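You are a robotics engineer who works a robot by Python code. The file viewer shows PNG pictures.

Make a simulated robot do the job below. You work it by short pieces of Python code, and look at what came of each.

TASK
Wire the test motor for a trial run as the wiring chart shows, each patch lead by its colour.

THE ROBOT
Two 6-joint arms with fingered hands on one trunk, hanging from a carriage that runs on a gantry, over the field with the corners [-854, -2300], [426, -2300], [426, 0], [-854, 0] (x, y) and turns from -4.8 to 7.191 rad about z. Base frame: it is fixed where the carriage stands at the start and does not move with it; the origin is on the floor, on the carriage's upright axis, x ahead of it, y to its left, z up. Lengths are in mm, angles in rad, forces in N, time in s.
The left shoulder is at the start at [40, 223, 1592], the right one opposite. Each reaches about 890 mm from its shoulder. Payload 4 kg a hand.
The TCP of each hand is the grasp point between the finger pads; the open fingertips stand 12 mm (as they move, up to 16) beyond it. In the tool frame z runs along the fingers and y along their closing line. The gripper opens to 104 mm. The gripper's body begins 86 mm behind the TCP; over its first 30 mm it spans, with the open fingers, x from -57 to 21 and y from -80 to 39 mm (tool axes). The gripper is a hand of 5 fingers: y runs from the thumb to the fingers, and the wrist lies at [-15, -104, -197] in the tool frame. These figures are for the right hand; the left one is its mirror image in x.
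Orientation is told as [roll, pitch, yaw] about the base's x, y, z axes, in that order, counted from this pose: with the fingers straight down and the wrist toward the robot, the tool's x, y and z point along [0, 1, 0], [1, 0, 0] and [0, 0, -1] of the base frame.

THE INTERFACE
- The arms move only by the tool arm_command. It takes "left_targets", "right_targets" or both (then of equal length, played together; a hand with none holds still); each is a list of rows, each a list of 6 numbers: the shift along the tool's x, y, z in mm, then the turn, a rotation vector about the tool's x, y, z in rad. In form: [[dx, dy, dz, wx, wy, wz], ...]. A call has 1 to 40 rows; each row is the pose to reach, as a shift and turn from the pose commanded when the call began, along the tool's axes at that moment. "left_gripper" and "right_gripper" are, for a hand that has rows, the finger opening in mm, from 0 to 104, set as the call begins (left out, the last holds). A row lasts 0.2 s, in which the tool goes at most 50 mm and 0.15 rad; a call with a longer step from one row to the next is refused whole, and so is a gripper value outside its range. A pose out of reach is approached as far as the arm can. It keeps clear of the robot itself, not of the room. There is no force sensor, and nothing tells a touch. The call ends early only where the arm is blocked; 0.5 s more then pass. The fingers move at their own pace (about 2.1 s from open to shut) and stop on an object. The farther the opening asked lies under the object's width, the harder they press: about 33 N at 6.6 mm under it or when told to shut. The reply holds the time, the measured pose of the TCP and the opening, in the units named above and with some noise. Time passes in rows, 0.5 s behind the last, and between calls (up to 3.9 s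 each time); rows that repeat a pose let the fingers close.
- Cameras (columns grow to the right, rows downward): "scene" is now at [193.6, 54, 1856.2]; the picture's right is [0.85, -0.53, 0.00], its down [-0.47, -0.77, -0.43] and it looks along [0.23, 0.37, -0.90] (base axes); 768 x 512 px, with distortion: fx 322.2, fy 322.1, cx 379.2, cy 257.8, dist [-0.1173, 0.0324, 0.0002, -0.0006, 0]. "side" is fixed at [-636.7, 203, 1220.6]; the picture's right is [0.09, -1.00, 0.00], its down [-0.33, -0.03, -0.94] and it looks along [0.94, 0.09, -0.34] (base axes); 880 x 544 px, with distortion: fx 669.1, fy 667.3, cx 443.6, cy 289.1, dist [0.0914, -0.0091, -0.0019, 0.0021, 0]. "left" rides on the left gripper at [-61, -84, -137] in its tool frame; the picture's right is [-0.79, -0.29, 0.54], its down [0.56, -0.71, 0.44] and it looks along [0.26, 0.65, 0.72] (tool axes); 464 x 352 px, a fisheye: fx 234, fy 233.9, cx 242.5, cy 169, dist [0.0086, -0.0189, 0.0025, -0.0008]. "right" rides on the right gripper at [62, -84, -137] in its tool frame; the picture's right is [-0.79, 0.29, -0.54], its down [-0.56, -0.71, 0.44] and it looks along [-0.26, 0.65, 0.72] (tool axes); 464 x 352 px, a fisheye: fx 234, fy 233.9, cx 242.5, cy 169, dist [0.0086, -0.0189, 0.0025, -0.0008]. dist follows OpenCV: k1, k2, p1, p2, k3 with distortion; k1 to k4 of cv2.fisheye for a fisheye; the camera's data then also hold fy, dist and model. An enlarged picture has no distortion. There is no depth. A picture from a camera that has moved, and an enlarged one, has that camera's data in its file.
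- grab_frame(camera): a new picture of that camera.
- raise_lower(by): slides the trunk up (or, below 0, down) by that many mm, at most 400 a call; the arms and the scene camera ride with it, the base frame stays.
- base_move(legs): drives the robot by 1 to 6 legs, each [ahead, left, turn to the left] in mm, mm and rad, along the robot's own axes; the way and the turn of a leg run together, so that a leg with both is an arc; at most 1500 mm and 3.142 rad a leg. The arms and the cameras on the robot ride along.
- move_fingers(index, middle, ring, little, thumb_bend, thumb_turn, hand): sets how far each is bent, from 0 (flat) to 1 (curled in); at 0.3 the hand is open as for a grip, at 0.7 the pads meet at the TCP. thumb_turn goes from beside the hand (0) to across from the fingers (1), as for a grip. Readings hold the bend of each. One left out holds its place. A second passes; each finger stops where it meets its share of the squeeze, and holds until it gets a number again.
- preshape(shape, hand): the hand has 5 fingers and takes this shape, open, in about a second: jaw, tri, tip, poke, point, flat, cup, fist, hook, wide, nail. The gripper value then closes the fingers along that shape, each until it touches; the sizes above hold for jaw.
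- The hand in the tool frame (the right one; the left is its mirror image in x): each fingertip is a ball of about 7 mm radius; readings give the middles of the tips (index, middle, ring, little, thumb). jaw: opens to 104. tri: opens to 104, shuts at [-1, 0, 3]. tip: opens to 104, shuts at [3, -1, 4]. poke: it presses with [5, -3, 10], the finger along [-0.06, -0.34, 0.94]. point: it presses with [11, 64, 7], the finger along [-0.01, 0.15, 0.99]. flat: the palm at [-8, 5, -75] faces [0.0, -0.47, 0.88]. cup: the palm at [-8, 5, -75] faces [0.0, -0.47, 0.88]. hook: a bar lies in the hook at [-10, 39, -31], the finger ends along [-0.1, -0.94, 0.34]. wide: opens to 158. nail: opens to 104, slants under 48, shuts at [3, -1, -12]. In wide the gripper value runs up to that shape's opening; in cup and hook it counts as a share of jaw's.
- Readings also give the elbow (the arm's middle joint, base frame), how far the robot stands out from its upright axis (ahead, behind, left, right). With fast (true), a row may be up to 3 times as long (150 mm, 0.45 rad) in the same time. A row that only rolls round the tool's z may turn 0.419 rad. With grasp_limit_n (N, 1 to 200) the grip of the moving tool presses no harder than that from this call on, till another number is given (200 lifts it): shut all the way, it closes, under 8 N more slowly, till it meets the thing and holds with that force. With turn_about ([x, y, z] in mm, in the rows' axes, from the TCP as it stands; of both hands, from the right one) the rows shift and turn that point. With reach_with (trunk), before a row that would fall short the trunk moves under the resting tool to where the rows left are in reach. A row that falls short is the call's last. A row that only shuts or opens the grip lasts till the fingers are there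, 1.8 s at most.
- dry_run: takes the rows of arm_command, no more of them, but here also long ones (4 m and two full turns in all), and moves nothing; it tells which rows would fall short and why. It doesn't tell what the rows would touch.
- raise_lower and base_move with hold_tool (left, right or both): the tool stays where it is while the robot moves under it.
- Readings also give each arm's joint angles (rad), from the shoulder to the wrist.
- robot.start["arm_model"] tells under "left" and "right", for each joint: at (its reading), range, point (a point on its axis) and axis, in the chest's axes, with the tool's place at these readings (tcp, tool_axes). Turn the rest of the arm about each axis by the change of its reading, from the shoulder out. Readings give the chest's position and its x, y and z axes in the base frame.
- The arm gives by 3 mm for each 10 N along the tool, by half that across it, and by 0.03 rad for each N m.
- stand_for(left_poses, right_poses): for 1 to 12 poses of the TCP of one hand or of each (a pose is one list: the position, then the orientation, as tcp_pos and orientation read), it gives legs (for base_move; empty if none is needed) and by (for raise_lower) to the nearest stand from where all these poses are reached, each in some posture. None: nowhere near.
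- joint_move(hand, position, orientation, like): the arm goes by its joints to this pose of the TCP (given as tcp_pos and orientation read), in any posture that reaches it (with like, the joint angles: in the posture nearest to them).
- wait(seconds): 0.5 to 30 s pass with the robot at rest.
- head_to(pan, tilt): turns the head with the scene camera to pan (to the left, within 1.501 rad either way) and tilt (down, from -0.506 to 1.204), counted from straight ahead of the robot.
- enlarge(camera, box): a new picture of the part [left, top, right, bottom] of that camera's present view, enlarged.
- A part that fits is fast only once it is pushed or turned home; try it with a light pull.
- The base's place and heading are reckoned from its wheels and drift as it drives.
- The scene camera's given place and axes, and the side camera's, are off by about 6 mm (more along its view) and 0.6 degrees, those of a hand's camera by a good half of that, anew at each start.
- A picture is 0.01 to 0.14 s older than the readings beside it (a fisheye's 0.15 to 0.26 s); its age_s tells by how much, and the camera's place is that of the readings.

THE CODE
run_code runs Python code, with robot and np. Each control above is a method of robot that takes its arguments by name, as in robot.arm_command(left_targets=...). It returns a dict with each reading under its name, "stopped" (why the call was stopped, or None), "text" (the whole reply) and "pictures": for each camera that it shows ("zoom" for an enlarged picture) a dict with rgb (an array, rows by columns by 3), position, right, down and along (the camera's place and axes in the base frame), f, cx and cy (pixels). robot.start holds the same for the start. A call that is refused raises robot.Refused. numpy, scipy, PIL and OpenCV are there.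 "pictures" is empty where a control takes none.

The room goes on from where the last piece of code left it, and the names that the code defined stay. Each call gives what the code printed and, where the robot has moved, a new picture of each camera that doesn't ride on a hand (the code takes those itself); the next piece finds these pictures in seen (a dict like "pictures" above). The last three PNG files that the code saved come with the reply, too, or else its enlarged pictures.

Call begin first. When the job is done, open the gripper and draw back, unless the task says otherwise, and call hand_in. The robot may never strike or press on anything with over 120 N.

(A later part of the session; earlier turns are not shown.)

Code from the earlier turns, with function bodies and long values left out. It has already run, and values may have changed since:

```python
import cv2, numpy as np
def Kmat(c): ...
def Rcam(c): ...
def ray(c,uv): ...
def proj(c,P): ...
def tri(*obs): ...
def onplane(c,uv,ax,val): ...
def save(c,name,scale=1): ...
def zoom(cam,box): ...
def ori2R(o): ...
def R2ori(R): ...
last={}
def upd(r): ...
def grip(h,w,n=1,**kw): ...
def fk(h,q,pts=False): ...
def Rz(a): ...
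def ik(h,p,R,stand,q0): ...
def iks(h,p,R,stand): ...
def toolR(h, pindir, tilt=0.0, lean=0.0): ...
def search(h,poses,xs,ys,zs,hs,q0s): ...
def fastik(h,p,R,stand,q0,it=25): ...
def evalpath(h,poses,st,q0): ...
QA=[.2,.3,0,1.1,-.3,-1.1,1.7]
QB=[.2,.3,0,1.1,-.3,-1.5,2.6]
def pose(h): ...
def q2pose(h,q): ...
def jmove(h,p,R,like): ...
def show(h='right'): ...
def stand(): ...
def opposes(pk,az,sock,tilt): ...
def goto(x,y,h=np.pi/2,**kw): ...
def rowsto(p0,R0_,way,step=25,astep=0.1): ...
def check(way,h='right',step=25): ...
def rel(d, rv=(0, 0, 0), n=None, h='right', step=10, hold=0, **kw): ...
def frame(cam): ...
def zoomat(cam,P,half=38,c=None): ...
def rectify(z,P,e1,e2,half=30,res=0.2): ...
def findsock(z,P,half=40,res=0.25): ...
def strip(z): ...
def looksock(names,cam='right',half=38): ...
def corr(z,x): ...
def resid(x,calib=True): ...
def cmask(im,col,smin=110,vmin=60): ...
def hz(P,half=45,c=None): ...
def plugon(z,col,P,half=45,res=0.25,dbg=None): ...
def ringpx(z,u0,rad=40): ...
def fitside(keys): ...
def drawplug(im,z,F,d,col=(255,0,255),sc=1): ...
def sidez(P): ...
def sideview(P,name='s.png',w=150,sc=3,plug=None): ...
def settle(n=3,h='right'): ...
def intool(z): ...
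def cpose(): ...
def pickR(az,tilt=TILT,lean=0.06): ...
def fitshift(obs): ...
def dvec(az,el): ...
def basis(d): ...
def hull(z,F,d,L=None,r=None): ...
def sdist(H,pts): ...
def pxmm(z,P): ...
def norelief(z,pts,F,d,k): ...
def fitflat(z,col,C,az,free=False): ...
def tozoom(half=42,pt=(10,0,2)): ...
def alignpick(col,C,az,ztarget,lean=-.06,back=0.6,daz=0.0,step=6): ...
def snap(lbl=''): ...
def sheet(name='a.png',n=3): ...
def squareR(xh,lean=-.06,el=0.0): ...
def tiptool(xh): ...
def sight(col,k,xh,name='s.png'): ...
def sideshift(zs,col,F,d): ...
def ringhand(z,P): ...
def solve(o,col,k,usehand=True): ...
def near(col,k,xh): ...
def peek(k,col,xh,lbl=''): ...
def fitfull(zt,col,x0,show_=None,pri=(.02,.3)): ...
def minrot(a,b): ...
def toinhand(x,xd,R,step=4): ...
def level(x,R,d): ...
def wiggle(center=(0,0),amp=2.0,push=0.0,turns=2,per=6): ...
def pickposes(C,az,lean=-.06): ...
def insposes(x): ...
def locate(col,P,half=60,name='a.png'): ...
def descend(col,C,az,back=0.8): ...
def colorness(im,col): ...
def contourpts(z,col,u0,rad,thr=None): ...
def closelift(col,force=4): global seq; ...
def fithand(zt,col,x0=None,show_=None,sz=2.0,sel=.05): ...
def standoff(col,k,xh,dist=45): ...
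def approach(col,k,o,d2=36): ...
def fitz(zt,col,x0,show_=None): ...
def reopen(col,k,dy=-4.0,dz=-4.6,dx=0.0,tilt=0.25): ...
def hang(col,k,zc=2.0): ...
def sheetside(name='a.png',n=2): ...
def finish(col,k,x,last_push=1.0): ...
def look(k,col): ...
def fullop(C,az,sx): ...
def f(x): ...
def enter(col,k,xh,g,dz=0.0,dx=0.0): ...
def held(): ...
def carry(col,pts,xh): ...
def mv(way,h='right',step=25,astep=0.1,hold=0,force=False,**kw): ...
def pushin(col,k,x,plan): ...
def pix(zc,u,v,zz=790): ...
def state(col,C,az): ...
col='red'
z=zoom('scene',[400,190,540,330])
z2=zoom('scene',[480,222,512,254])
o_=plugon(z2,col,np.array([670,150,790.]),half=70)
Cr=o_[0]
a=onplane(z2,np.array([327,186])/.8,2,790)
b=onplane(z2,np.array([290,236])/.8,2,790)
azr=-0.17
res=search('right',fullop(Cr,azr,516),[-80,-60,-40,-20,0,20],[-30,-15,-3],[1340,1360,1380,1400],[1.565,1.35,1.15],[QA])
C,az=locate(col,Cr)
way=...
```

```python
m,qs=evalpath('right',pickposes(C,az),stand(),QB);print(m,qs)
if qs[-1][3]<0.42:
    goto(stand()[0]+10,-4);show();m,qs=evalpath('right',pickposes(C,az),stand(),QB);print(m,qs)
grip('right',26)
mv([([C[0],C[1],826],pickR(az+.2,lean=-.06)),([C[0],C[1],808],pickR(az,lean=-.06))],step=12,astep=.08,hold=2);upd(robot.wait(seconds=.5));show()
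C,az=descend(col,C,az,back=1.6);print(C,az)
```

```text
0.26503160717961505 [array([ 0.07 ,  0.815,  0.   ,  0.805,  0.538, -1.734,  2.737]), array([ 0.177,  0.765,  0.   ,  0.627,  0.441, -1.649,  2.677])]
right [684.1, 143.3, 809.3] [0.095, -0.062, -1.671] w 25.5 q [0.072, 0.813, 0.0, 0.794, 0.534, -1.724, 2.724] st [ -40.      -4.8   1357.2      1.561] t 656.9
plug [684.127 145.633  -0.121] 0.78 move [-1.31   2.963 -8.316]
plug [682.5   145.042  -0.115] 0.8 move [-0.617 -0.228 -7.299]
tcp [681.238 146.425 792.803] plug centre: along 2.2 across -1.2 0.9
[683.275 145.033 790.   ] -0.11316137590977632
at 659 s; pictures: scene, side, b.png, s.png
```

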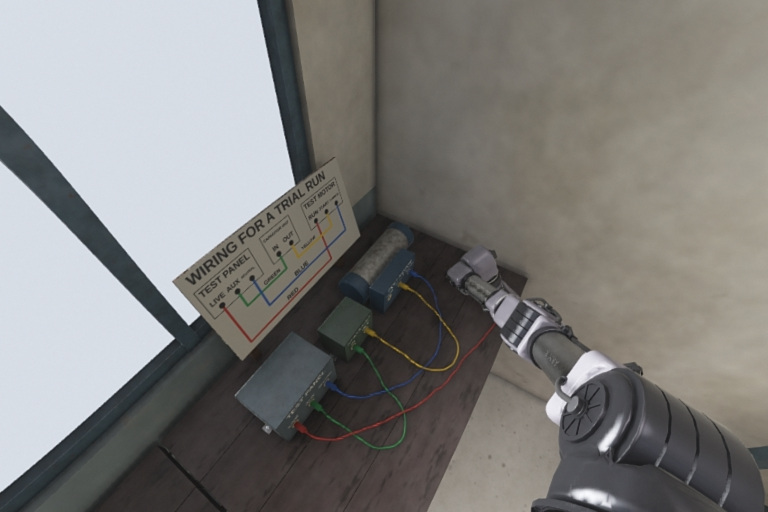

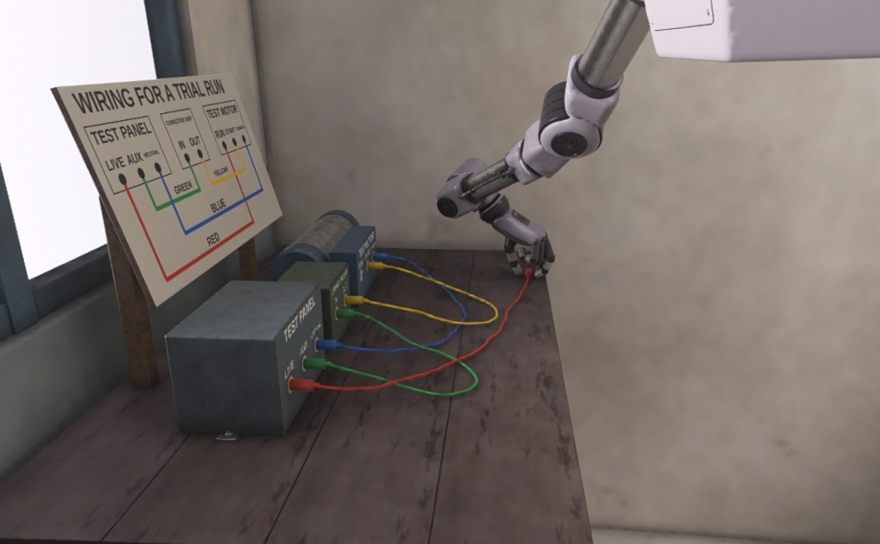

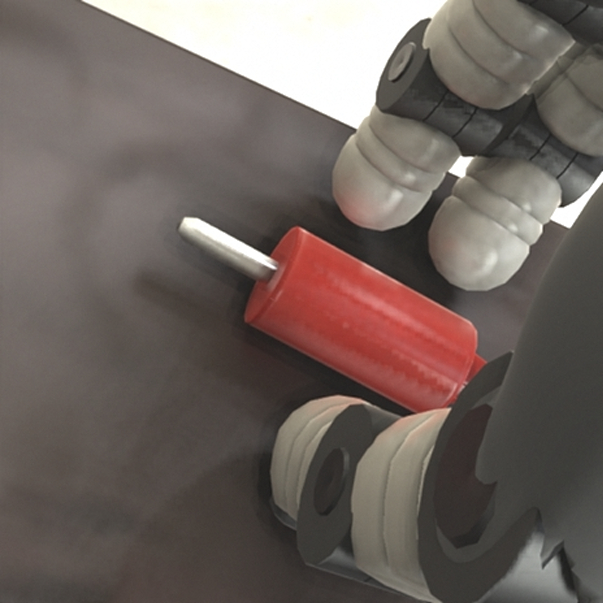

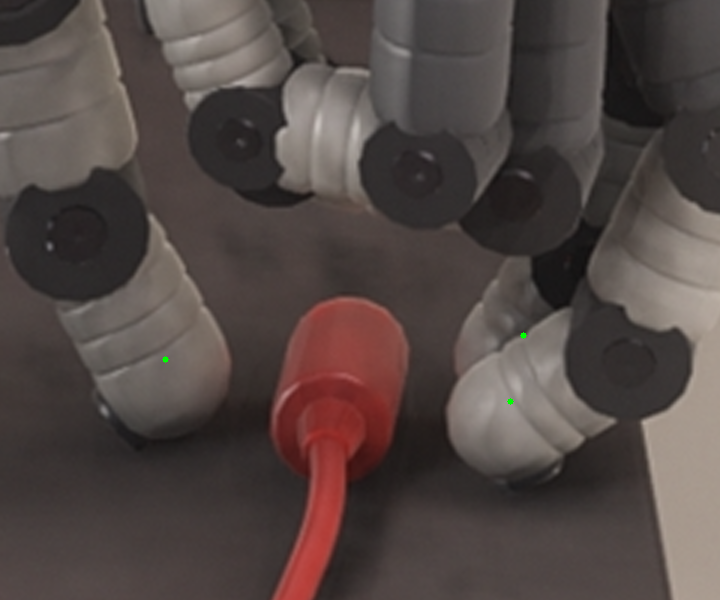

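```python
d=dvec(az,0);n_=np.cross([0,0,1],d);rel(d*.5-n_*.5+[0,0,-.3],n=1);upd(robot.wait(seconds=.5));print(cpose()[0])
xh=closelift(col);print(held())
for i in range(2):
    upd(robot.wait(seconds=.7));zt=snap('w');print(fithand(zt,col),held(),np.array(last['right_fingertips'])[[0,1,4]].ravel())
sheet(n=4)
```

```text
[682.675 146.599 792.893]
(array([12.12 ,  0.266,  8.062,  0.009,  0.106]), 285) 3.8
[12.018  0.163  8.851  0.014  0.112] 277 3.5 [  6.    9.2   4.   -9.6  10.6   4.   -1.1 -15.2   3.9] [681.447 146.059 801.165]
25.099999999999998
(array([11.993,  0.22 ,  8.968,  0.015,  0.114]), 280) 25.099999999999998 [  6.    9.2   4.   -9.6  10.6   4.   -1.1 -15.2   3.9]
(array([11.989,  0.235,  8.968,  0.015,  0.112]), 277) 24.5 [  6.    9.2   4.  -10.4   9.4   5.2  -1.1 -15.2   3.9]
at 666 s; pictures: scene, side, b.png, a.png
```

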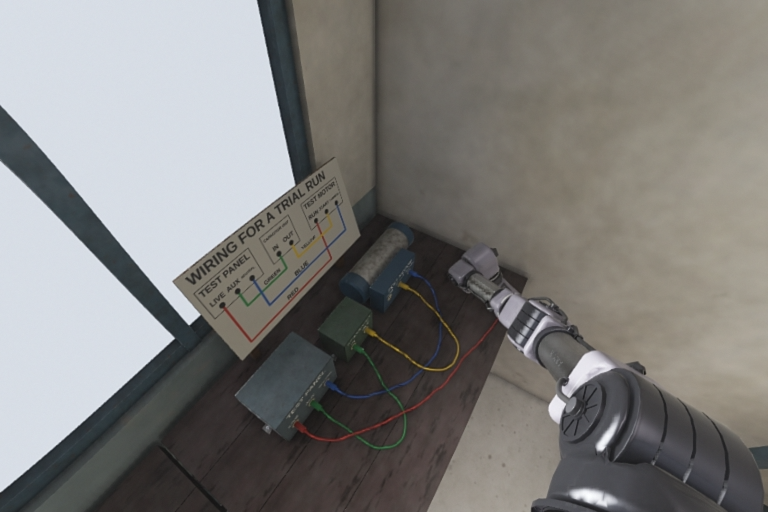

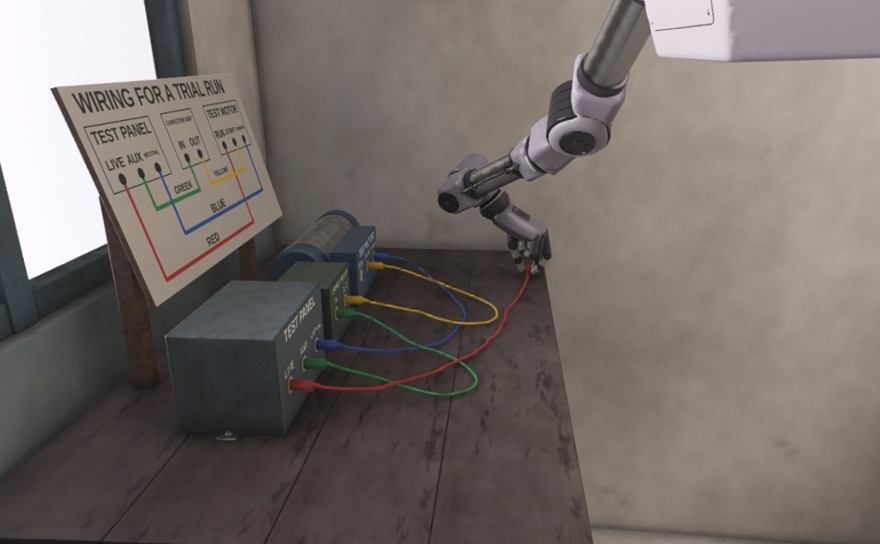

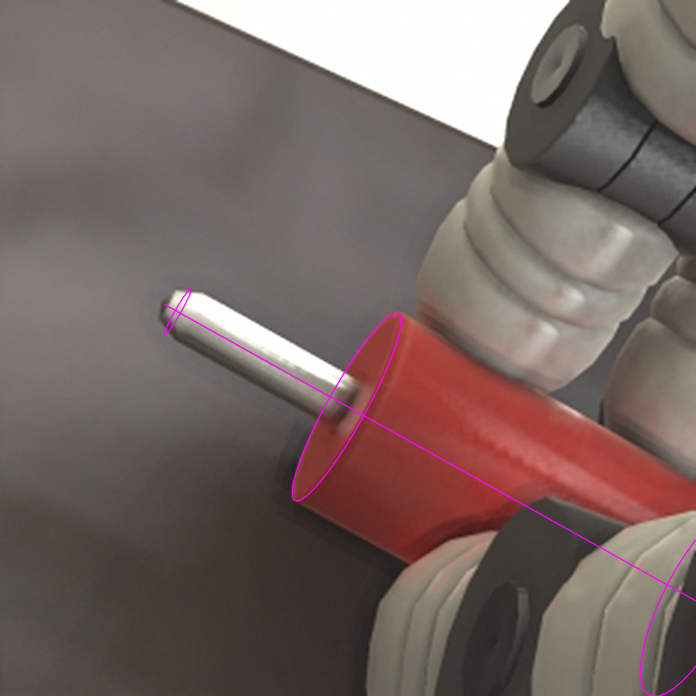

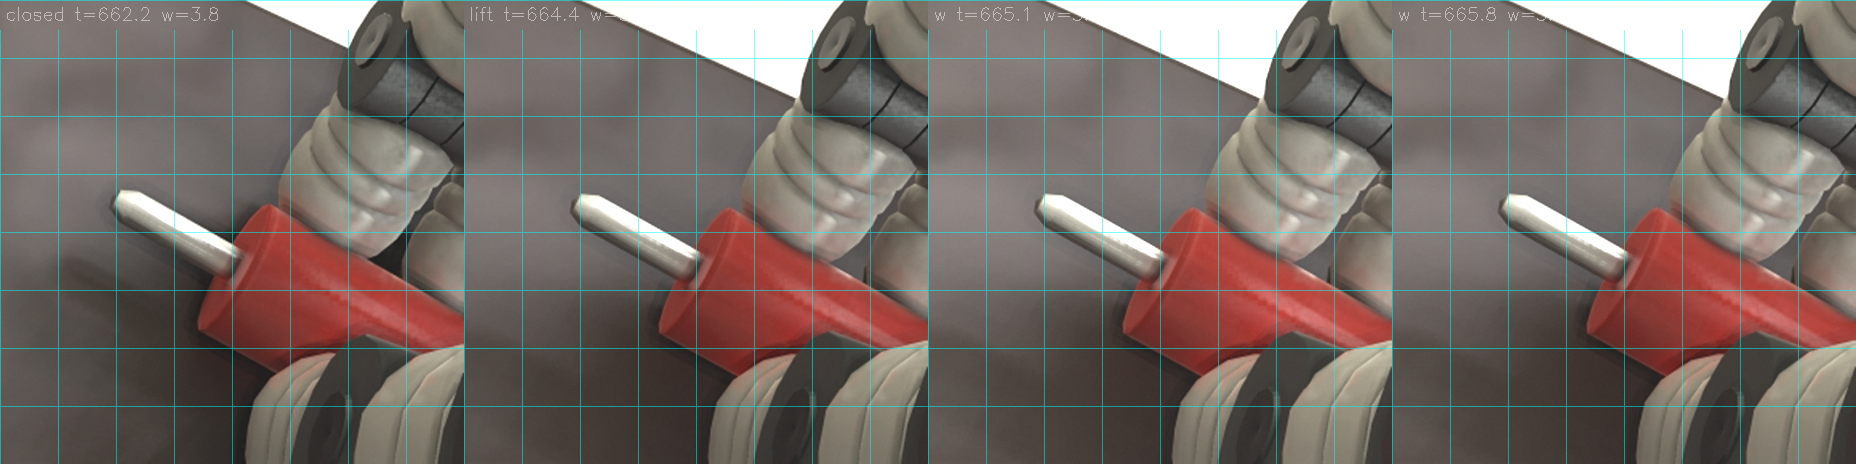

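```python
k='RUN';seq=[]
xh=carry(col,[([662,170,812],0.25),([618,203,822],.65),([562,240,835],1.05),([518,290,845],1.4)],xh)
sheet(n=4)
z=zoom('side',[340,230,520,342]);save(z,'b.png',1.3);save(frame('right'),'c.png',1.6)
```

```text
[11.716 -0.012  8.581 -0.036  0.085] 325 22.7
[11.623  1.088 10.242 -0.001  0.09 ] 306 24.3
[11.929  0.54   9.397  0.003  0.085] 301 24.3
[11.817  0.882  9.963  0.013  0.097] 301 24.3
at 672 s; pictures: scene, side, a.png, b.png, c.png
```

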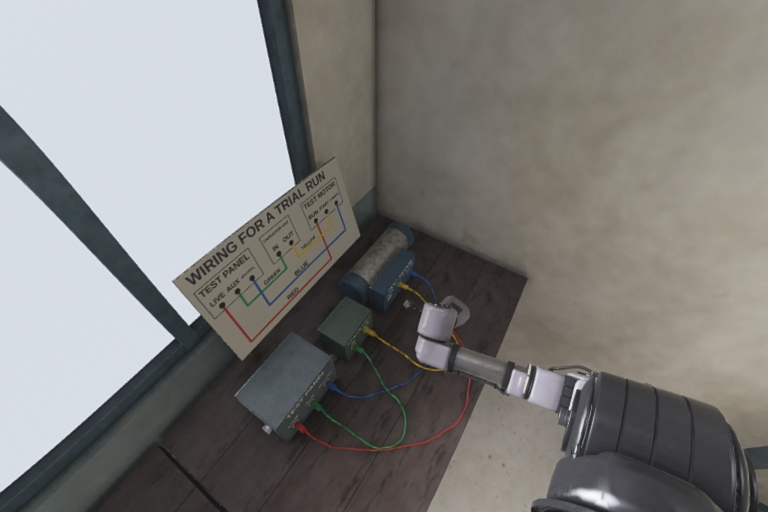

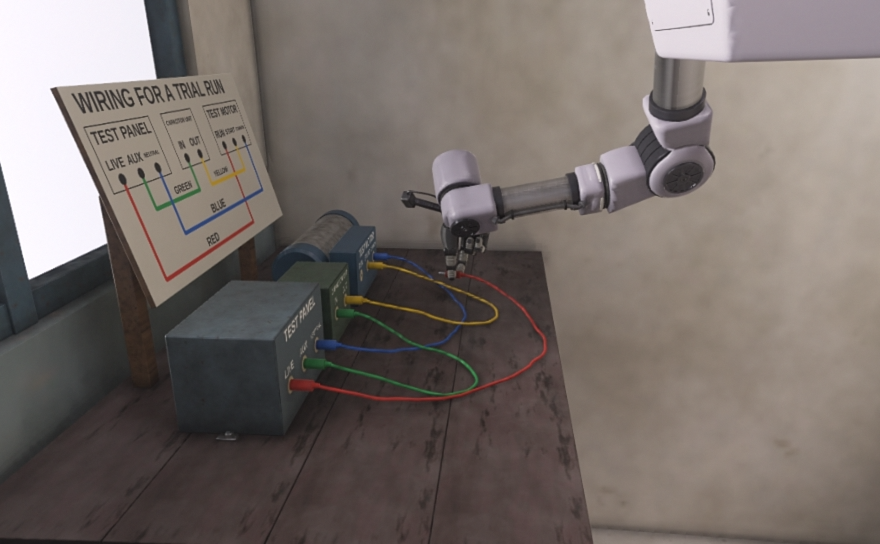

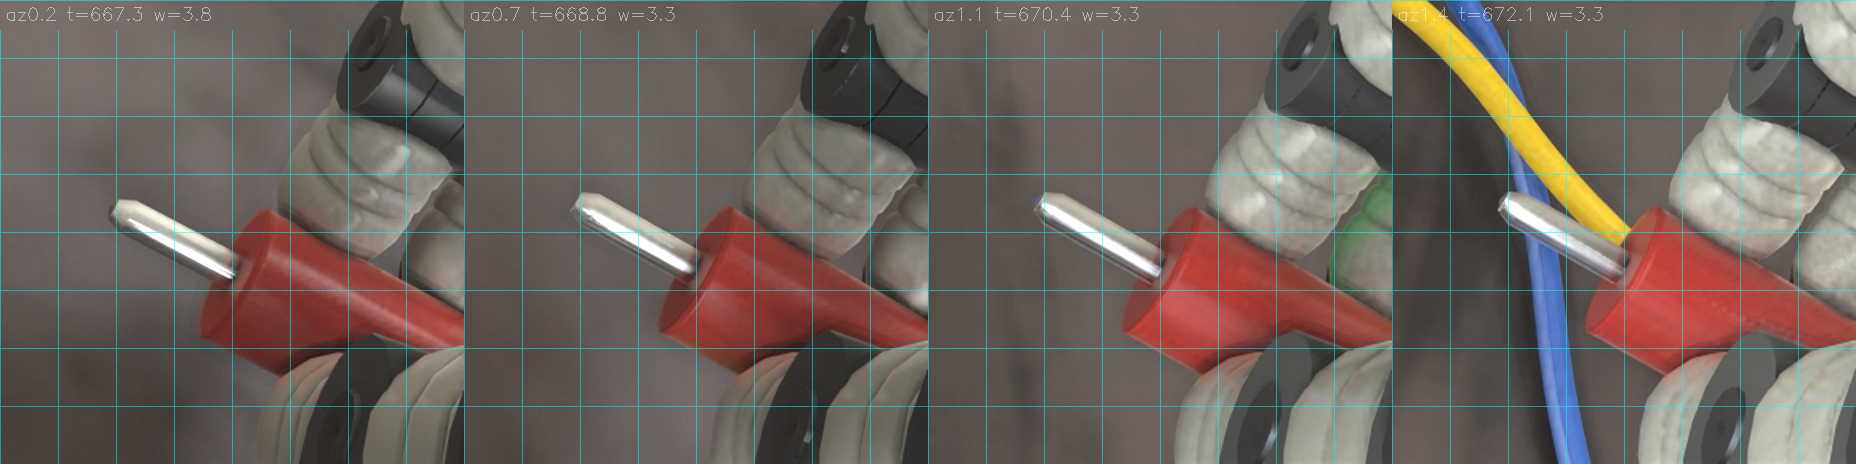

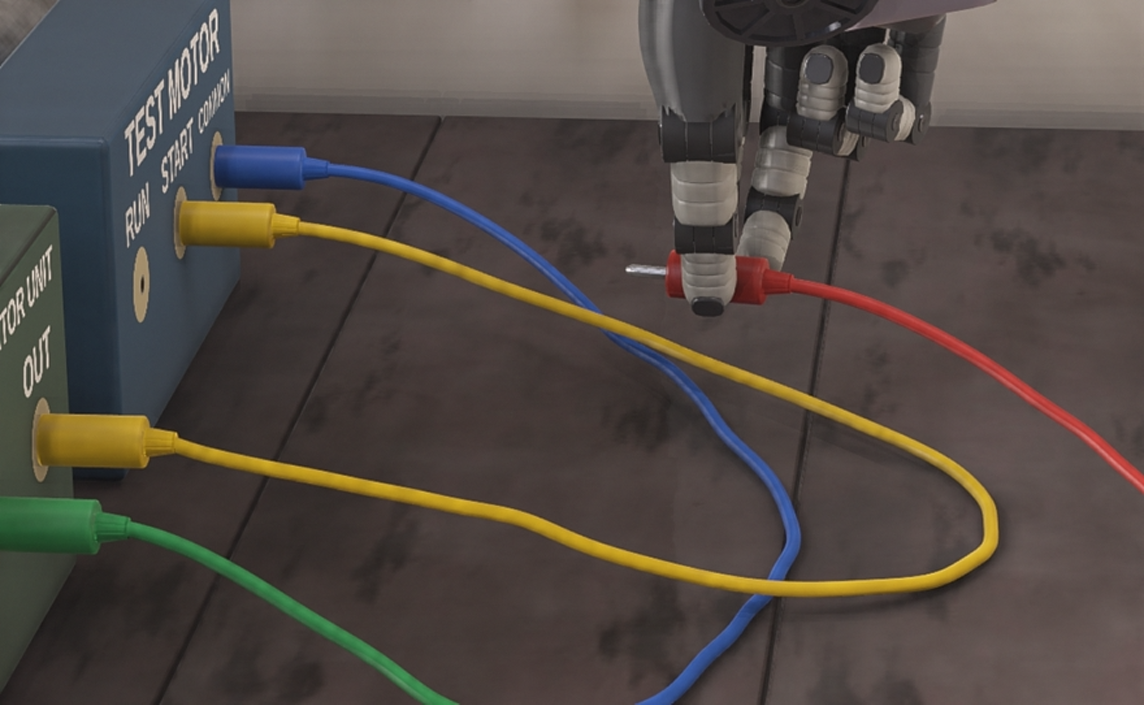

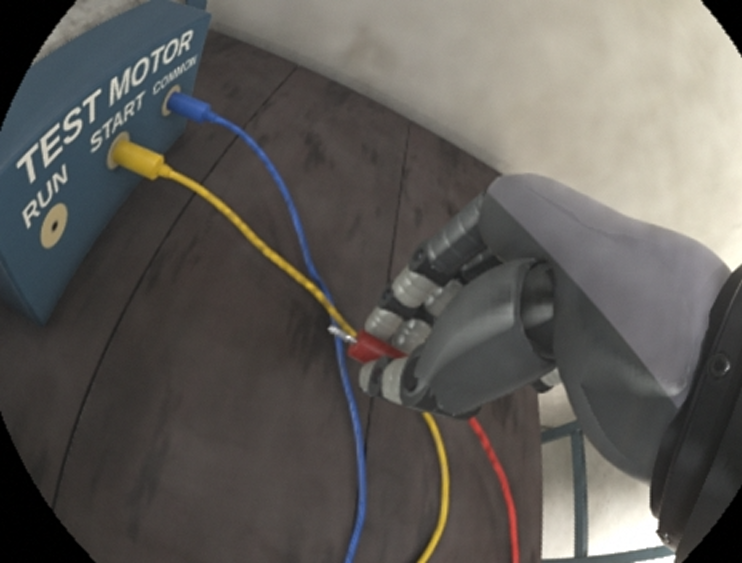

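```python
seq=[]
xh=carry(col,[([514,374,845],np.pi/2)],xh)
xh,n=fithand(snap(),col);print(xh,n)
o=standoff(col,k,xh,42)
```

```text
[11.651  0.688  9.693 -0.005  0.094] 315 24.4
[11.629  0.739  9.753 -0.003  0.094] 311
in hand [11.988  1.21  10.135  0.027  0.104] 304 w 3.0 tip [517.996 417.222 831.505] dir [0.026 1.    0.005] t 675.4
side shift [-2.018 -2.729] 66 tip [515.314 418.18  835.417] [0.5, 0.5] side dz 2.28 gap 40.42
sock [516.825 459.041 832.648] [0.3, 0.3] area ratio 0.88 S-T [ 1.511 40.862 -2.769]
at 675 s; pictures: scene, side, s.png, b.png
```

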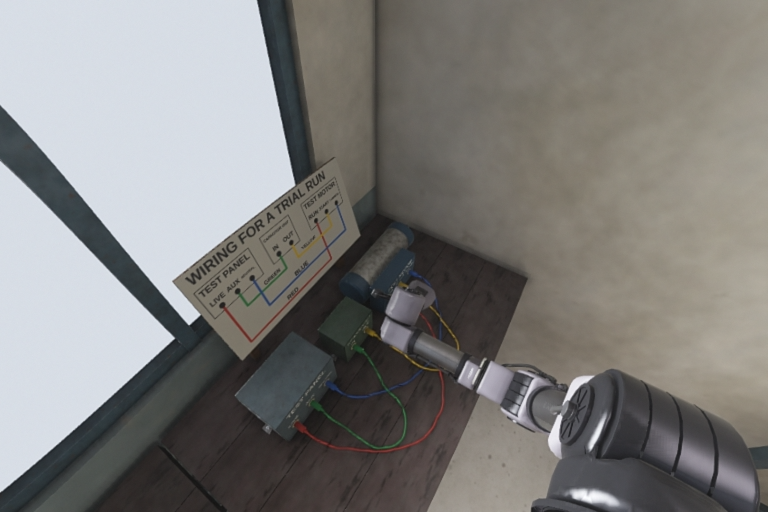

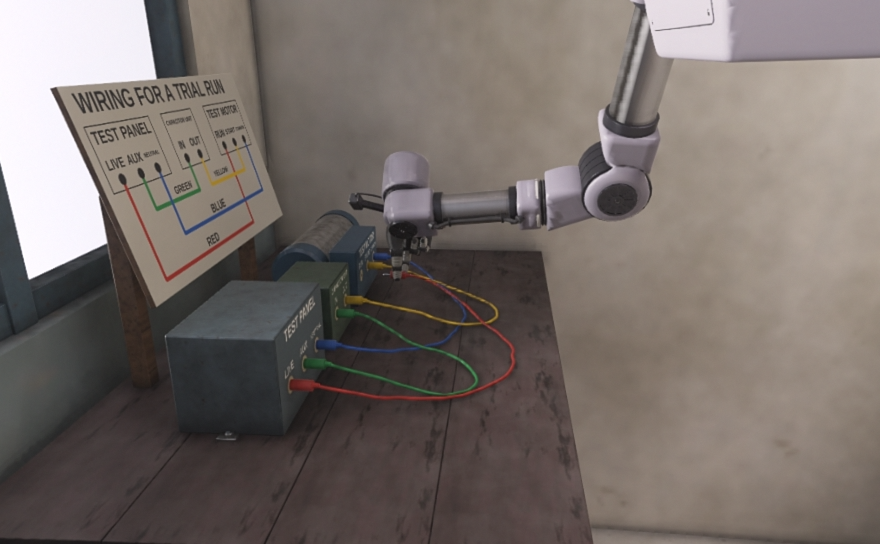

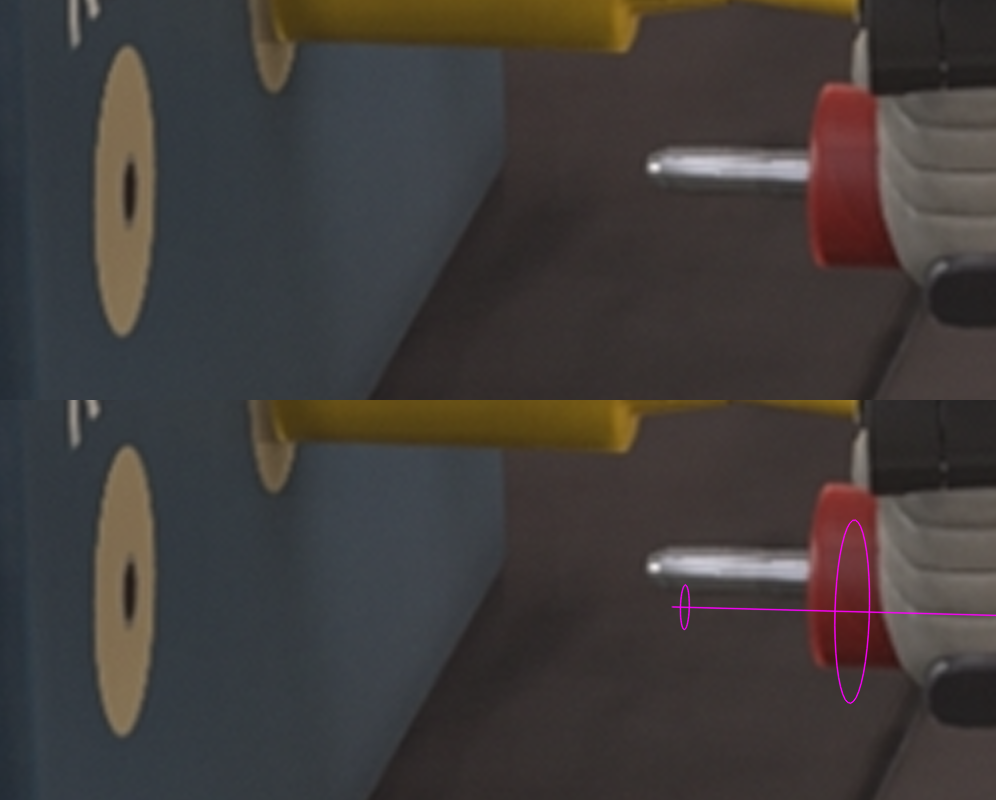

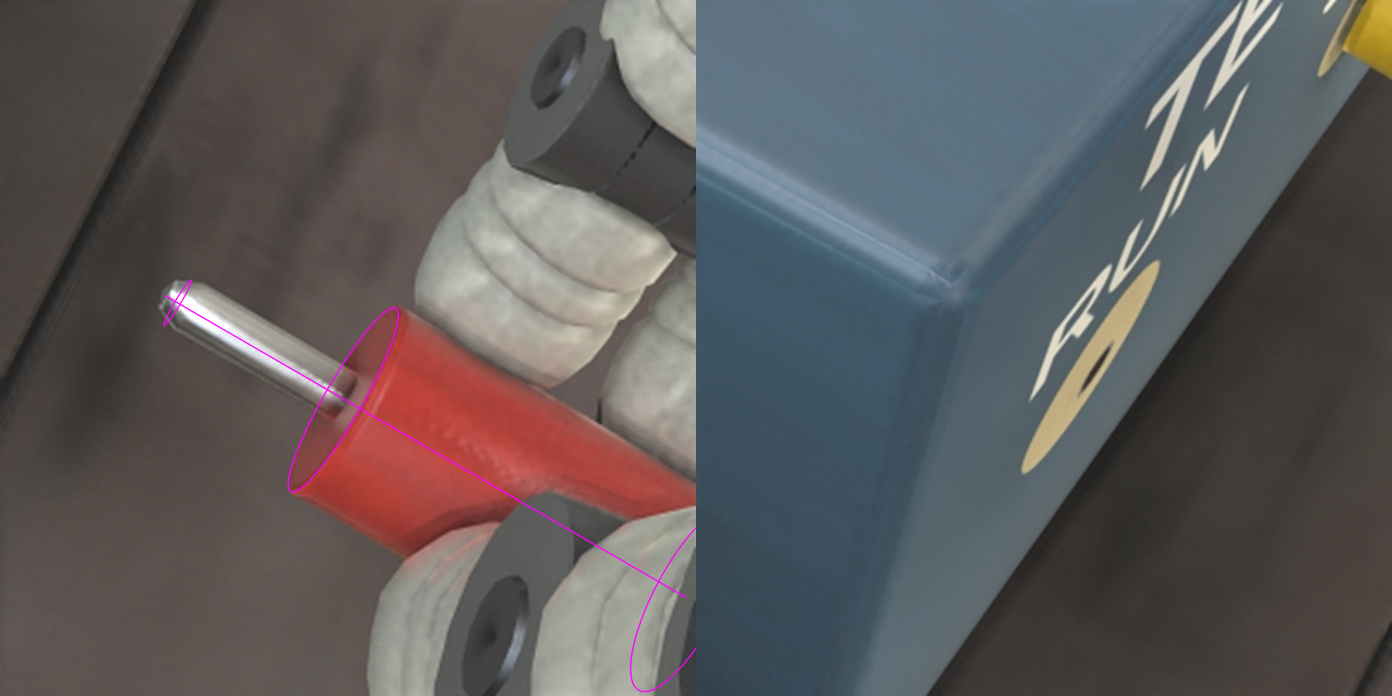

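```python
e=o['S']-o['Tt'];rel([e[0],e[1]-3.8,e[2]],step=8);upd(robot.wait(seconds=.5));seq=[];g,dz=peek(k,col,o['xh'],'near');sheet(n=1)
p,R=cpose();print(p+R@tiptool(o['xh'])-(o['T']+e-[0,3.8,0]))
```

```text
near face gap 17.6  face dz -1.22 53 w 4.7 tcp [518.674 427.736 835.289] t 677.3
[ 1.242  0.454 -2.088]
at 677 s; pictures: scene, side, a.png
```

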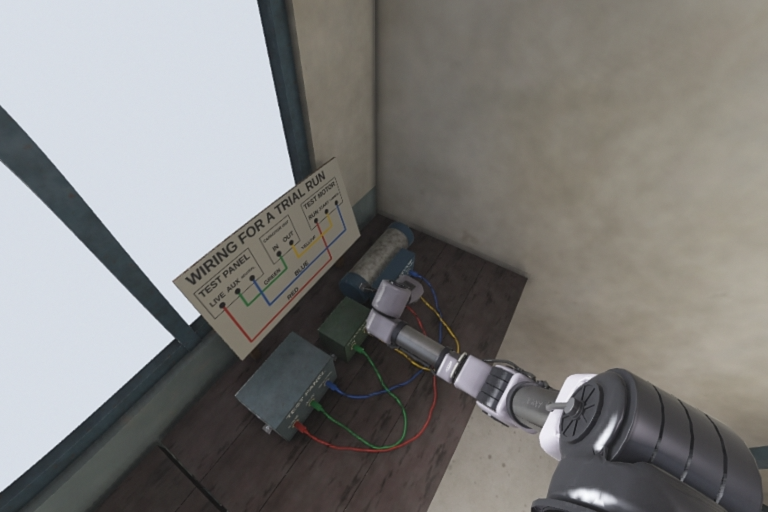

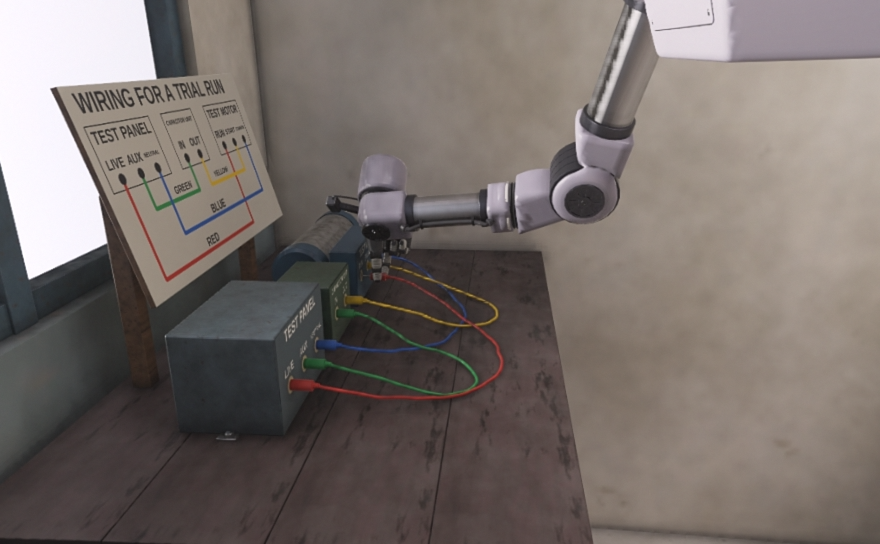

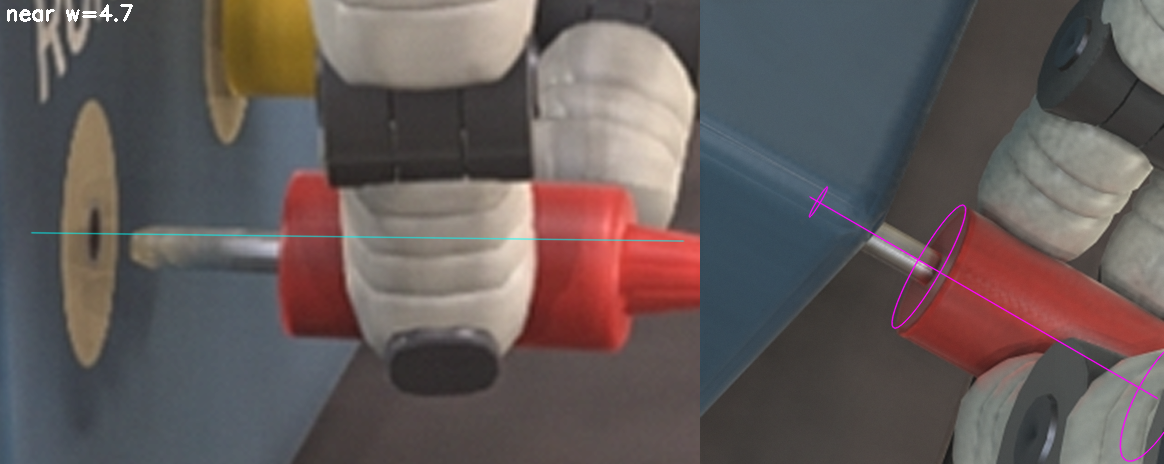

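```python
rel([-0.8,1.0,1.35],n=1);upd(robot.wait(seconds=.5));seq=[];g,dz=peek(k,col,o['xh'],'near');sheet(n=1)
p,R=cpose();print(p+R@tiptool(o['xh'])-(o['T']+e-[0,3.8,0]))
```

```text
near face gap 17.0  face dz -0.87 55 w 4.7 tcp [516.454 428.625 838.009] t 678.1
[-0.977  1.327  0.588]
at 678 s; pictures: scene, side, a.png
```

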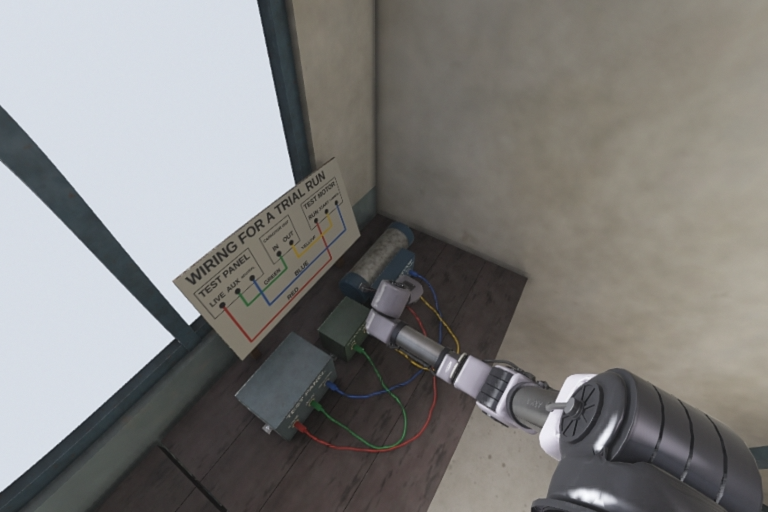

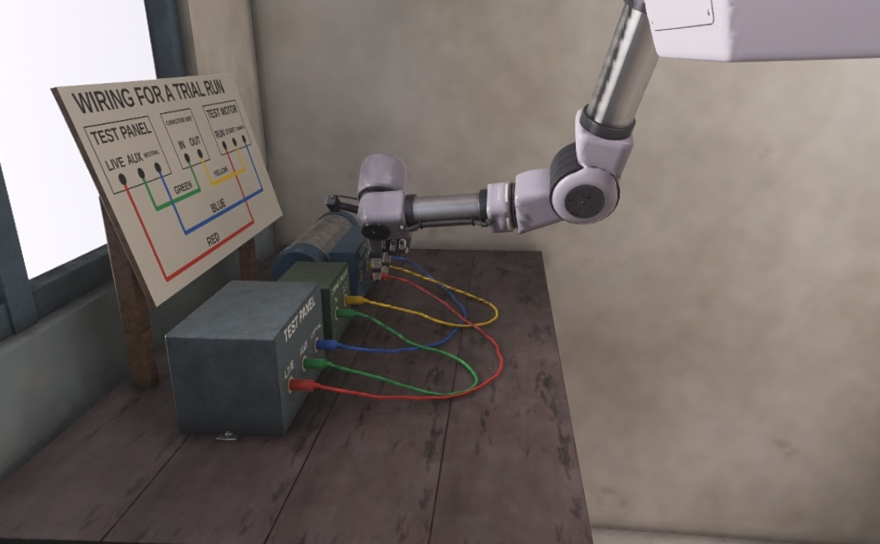

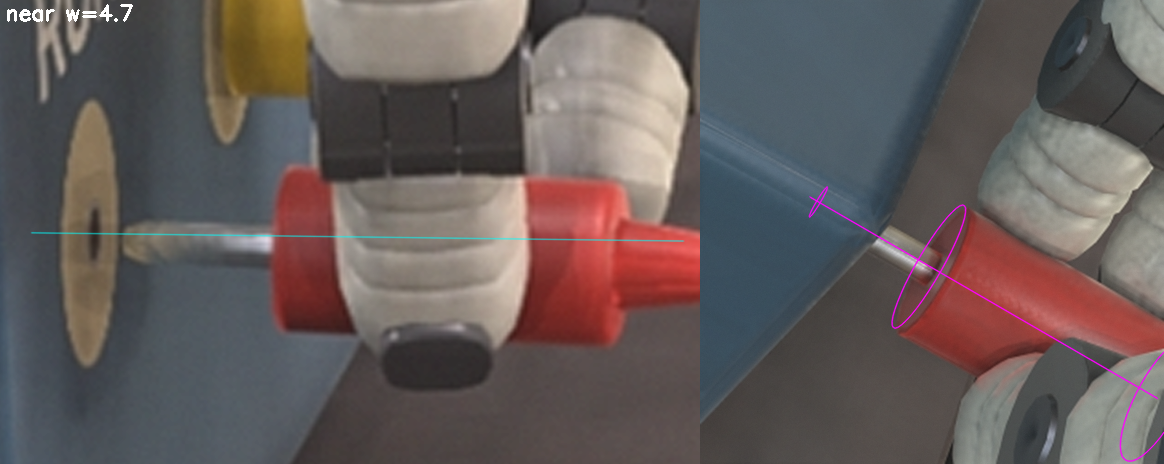

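```python
seq=[];rel([0.3,0,0.7],n=1);rel([0,g-10.5,0],step=2);g,dz=peek(k,col,o['xh'],'in');sheet(n=1)
```

```text
in face gap 11.5  face dz 0.96 60 w 4.7 tcp [518.254 433.515 838.322] t 679.8
at 680 s; pictures: scene, side, a.png
```

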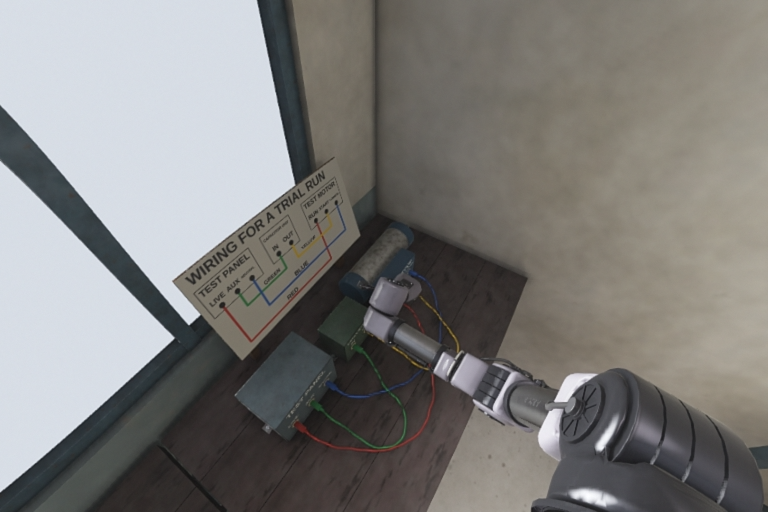

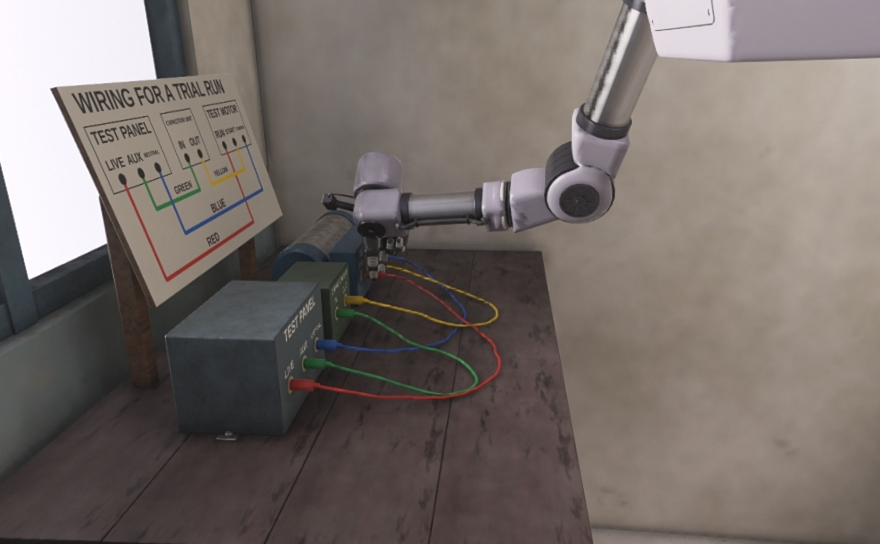

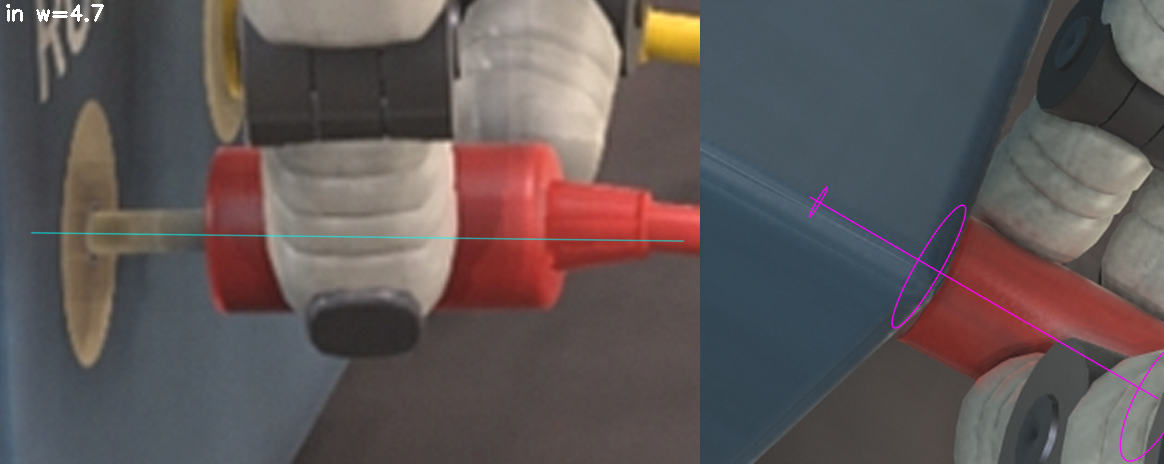

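```python
seq=[];wiggle((-.2,-1.0),0.7,2.0,turns=1);g,dz=peek(k,col,o['xh'],'wig')
if g>9.9: wiggle((-.1,-.2),0.7,1.6,turns=1);g,dz=peek(k,col,o['xh'],'wig')
sheetside()
```

```text
wig face gap 10.3  face dz -0.29 54 w 4.6 tcp [517.235 437.518 837.232] t 681.4
wig face gap 10.0  face dz -0.62 46 w 4.2 tcp [518.053 436.987 837.592] t 683.1
at 683 s; pictures: scene, side, a.png
```

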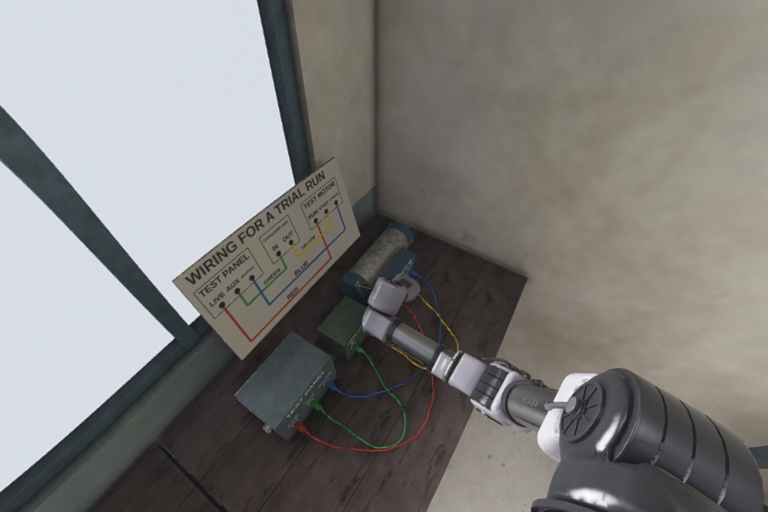

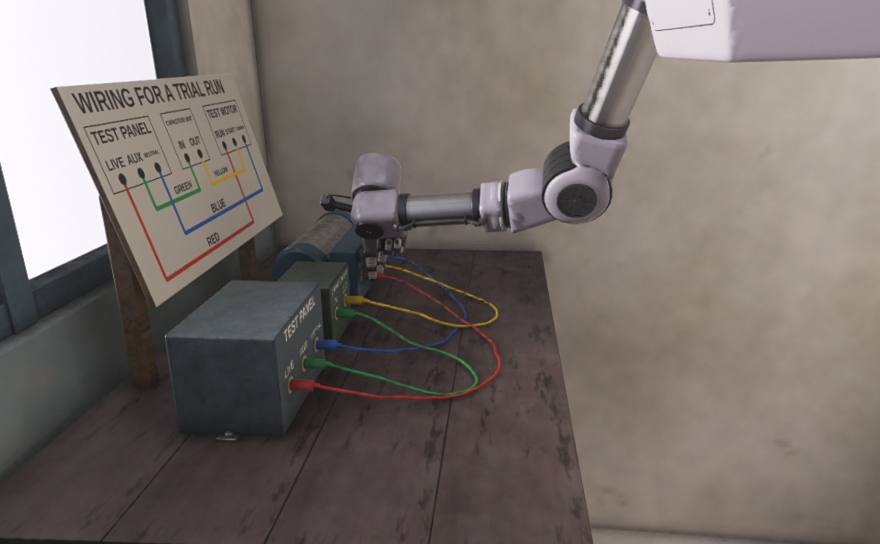

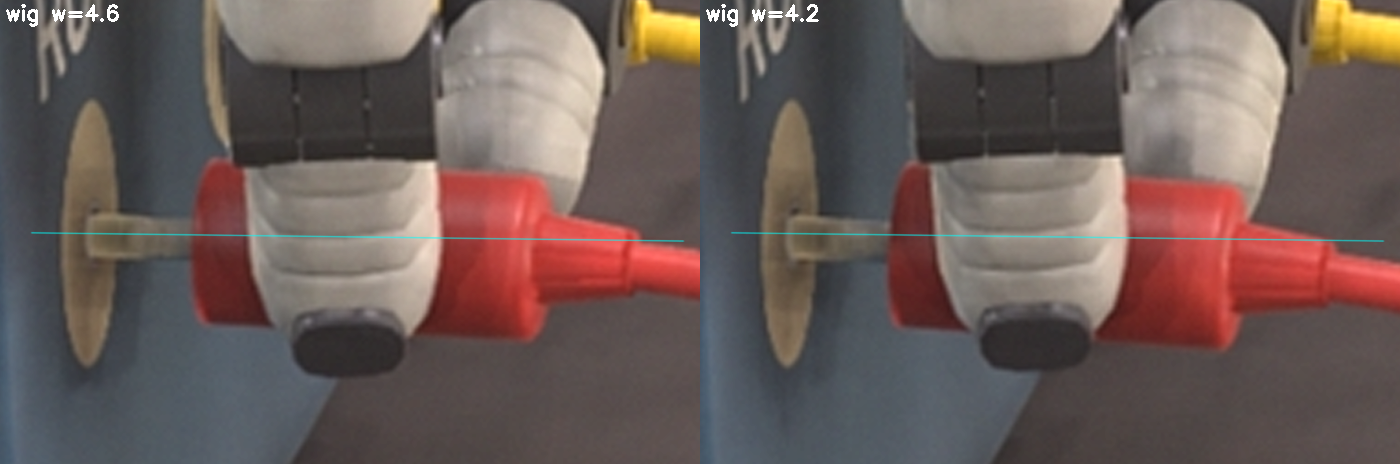

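```python
x,R=reopen(col,k,dy=-5,dz=-6.2,dx=0,tilt=0.26);print('F.d',x[:3]@dvec(x[3],x[4]))
```

```text
hang [12.506  0.984  7.681  0.084  0.286] 359 dir [ 0.09   0.995 -0.033]
open face gap 10.3  face dz -1.83 43 w 25.0 tcp [517.377 433.257 831.601] t 687.0
F.d 14.200319294660735
at 687 s; pictures: scene, side, b.png, a.png
```

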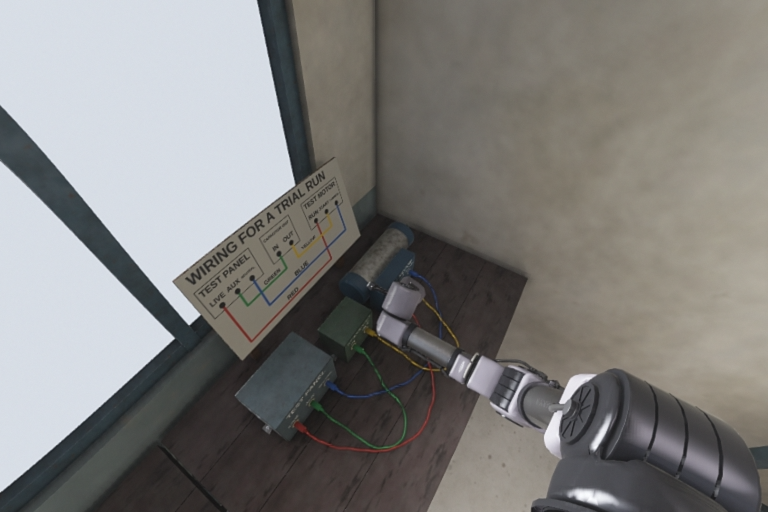

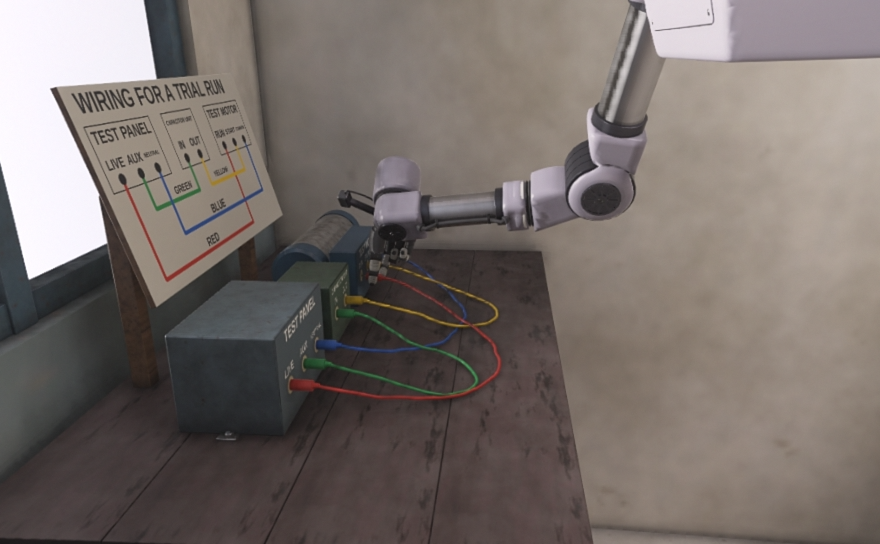

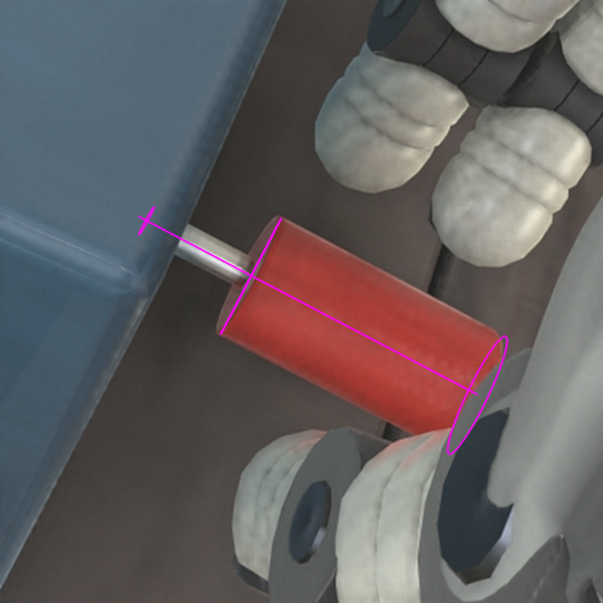

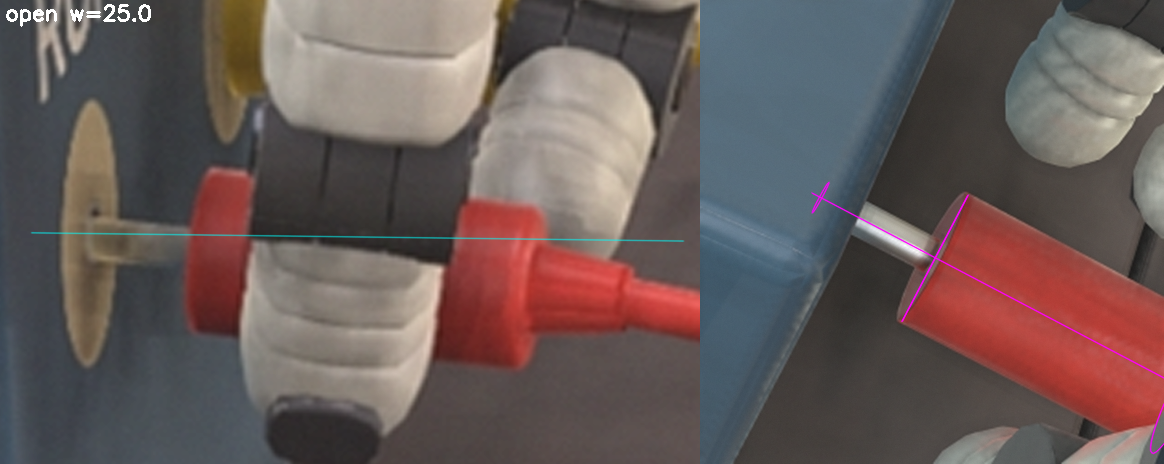

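```python
seq=[];rel([0,0,-0.5],n=1);upd(robot.wait(seconds=.5));x=np.array([15,-.8,5,.03,.2]);peek(k,col,x,'adj')
grip('right',0,n=3,grasp_limit_n=4);peek(k,col,x,'4N');zt=snap();seq.pop();print(fithand(zt,col,x),np.array(last['right_fingertips'])[[0,1,4]].ravel());sheetside()
```

```text
adj face gap 9.7  face dz -1.85 51 w 25.0 tcp [517.098 433.596 830.191] t 688.0
4N face gap 10.6  face dz -1.41 57 w 6.3 tcp [517.292 433.627 830.388] t 689.8
(array([11.511,  2.509,  8.307,  0.036,  0.316]), 264) [  6.   10.8   5.3  -9.8  12.2   4.2  -0.9 -14.4   4.5]
at 690 s; pictures: scene, side, a.png
```

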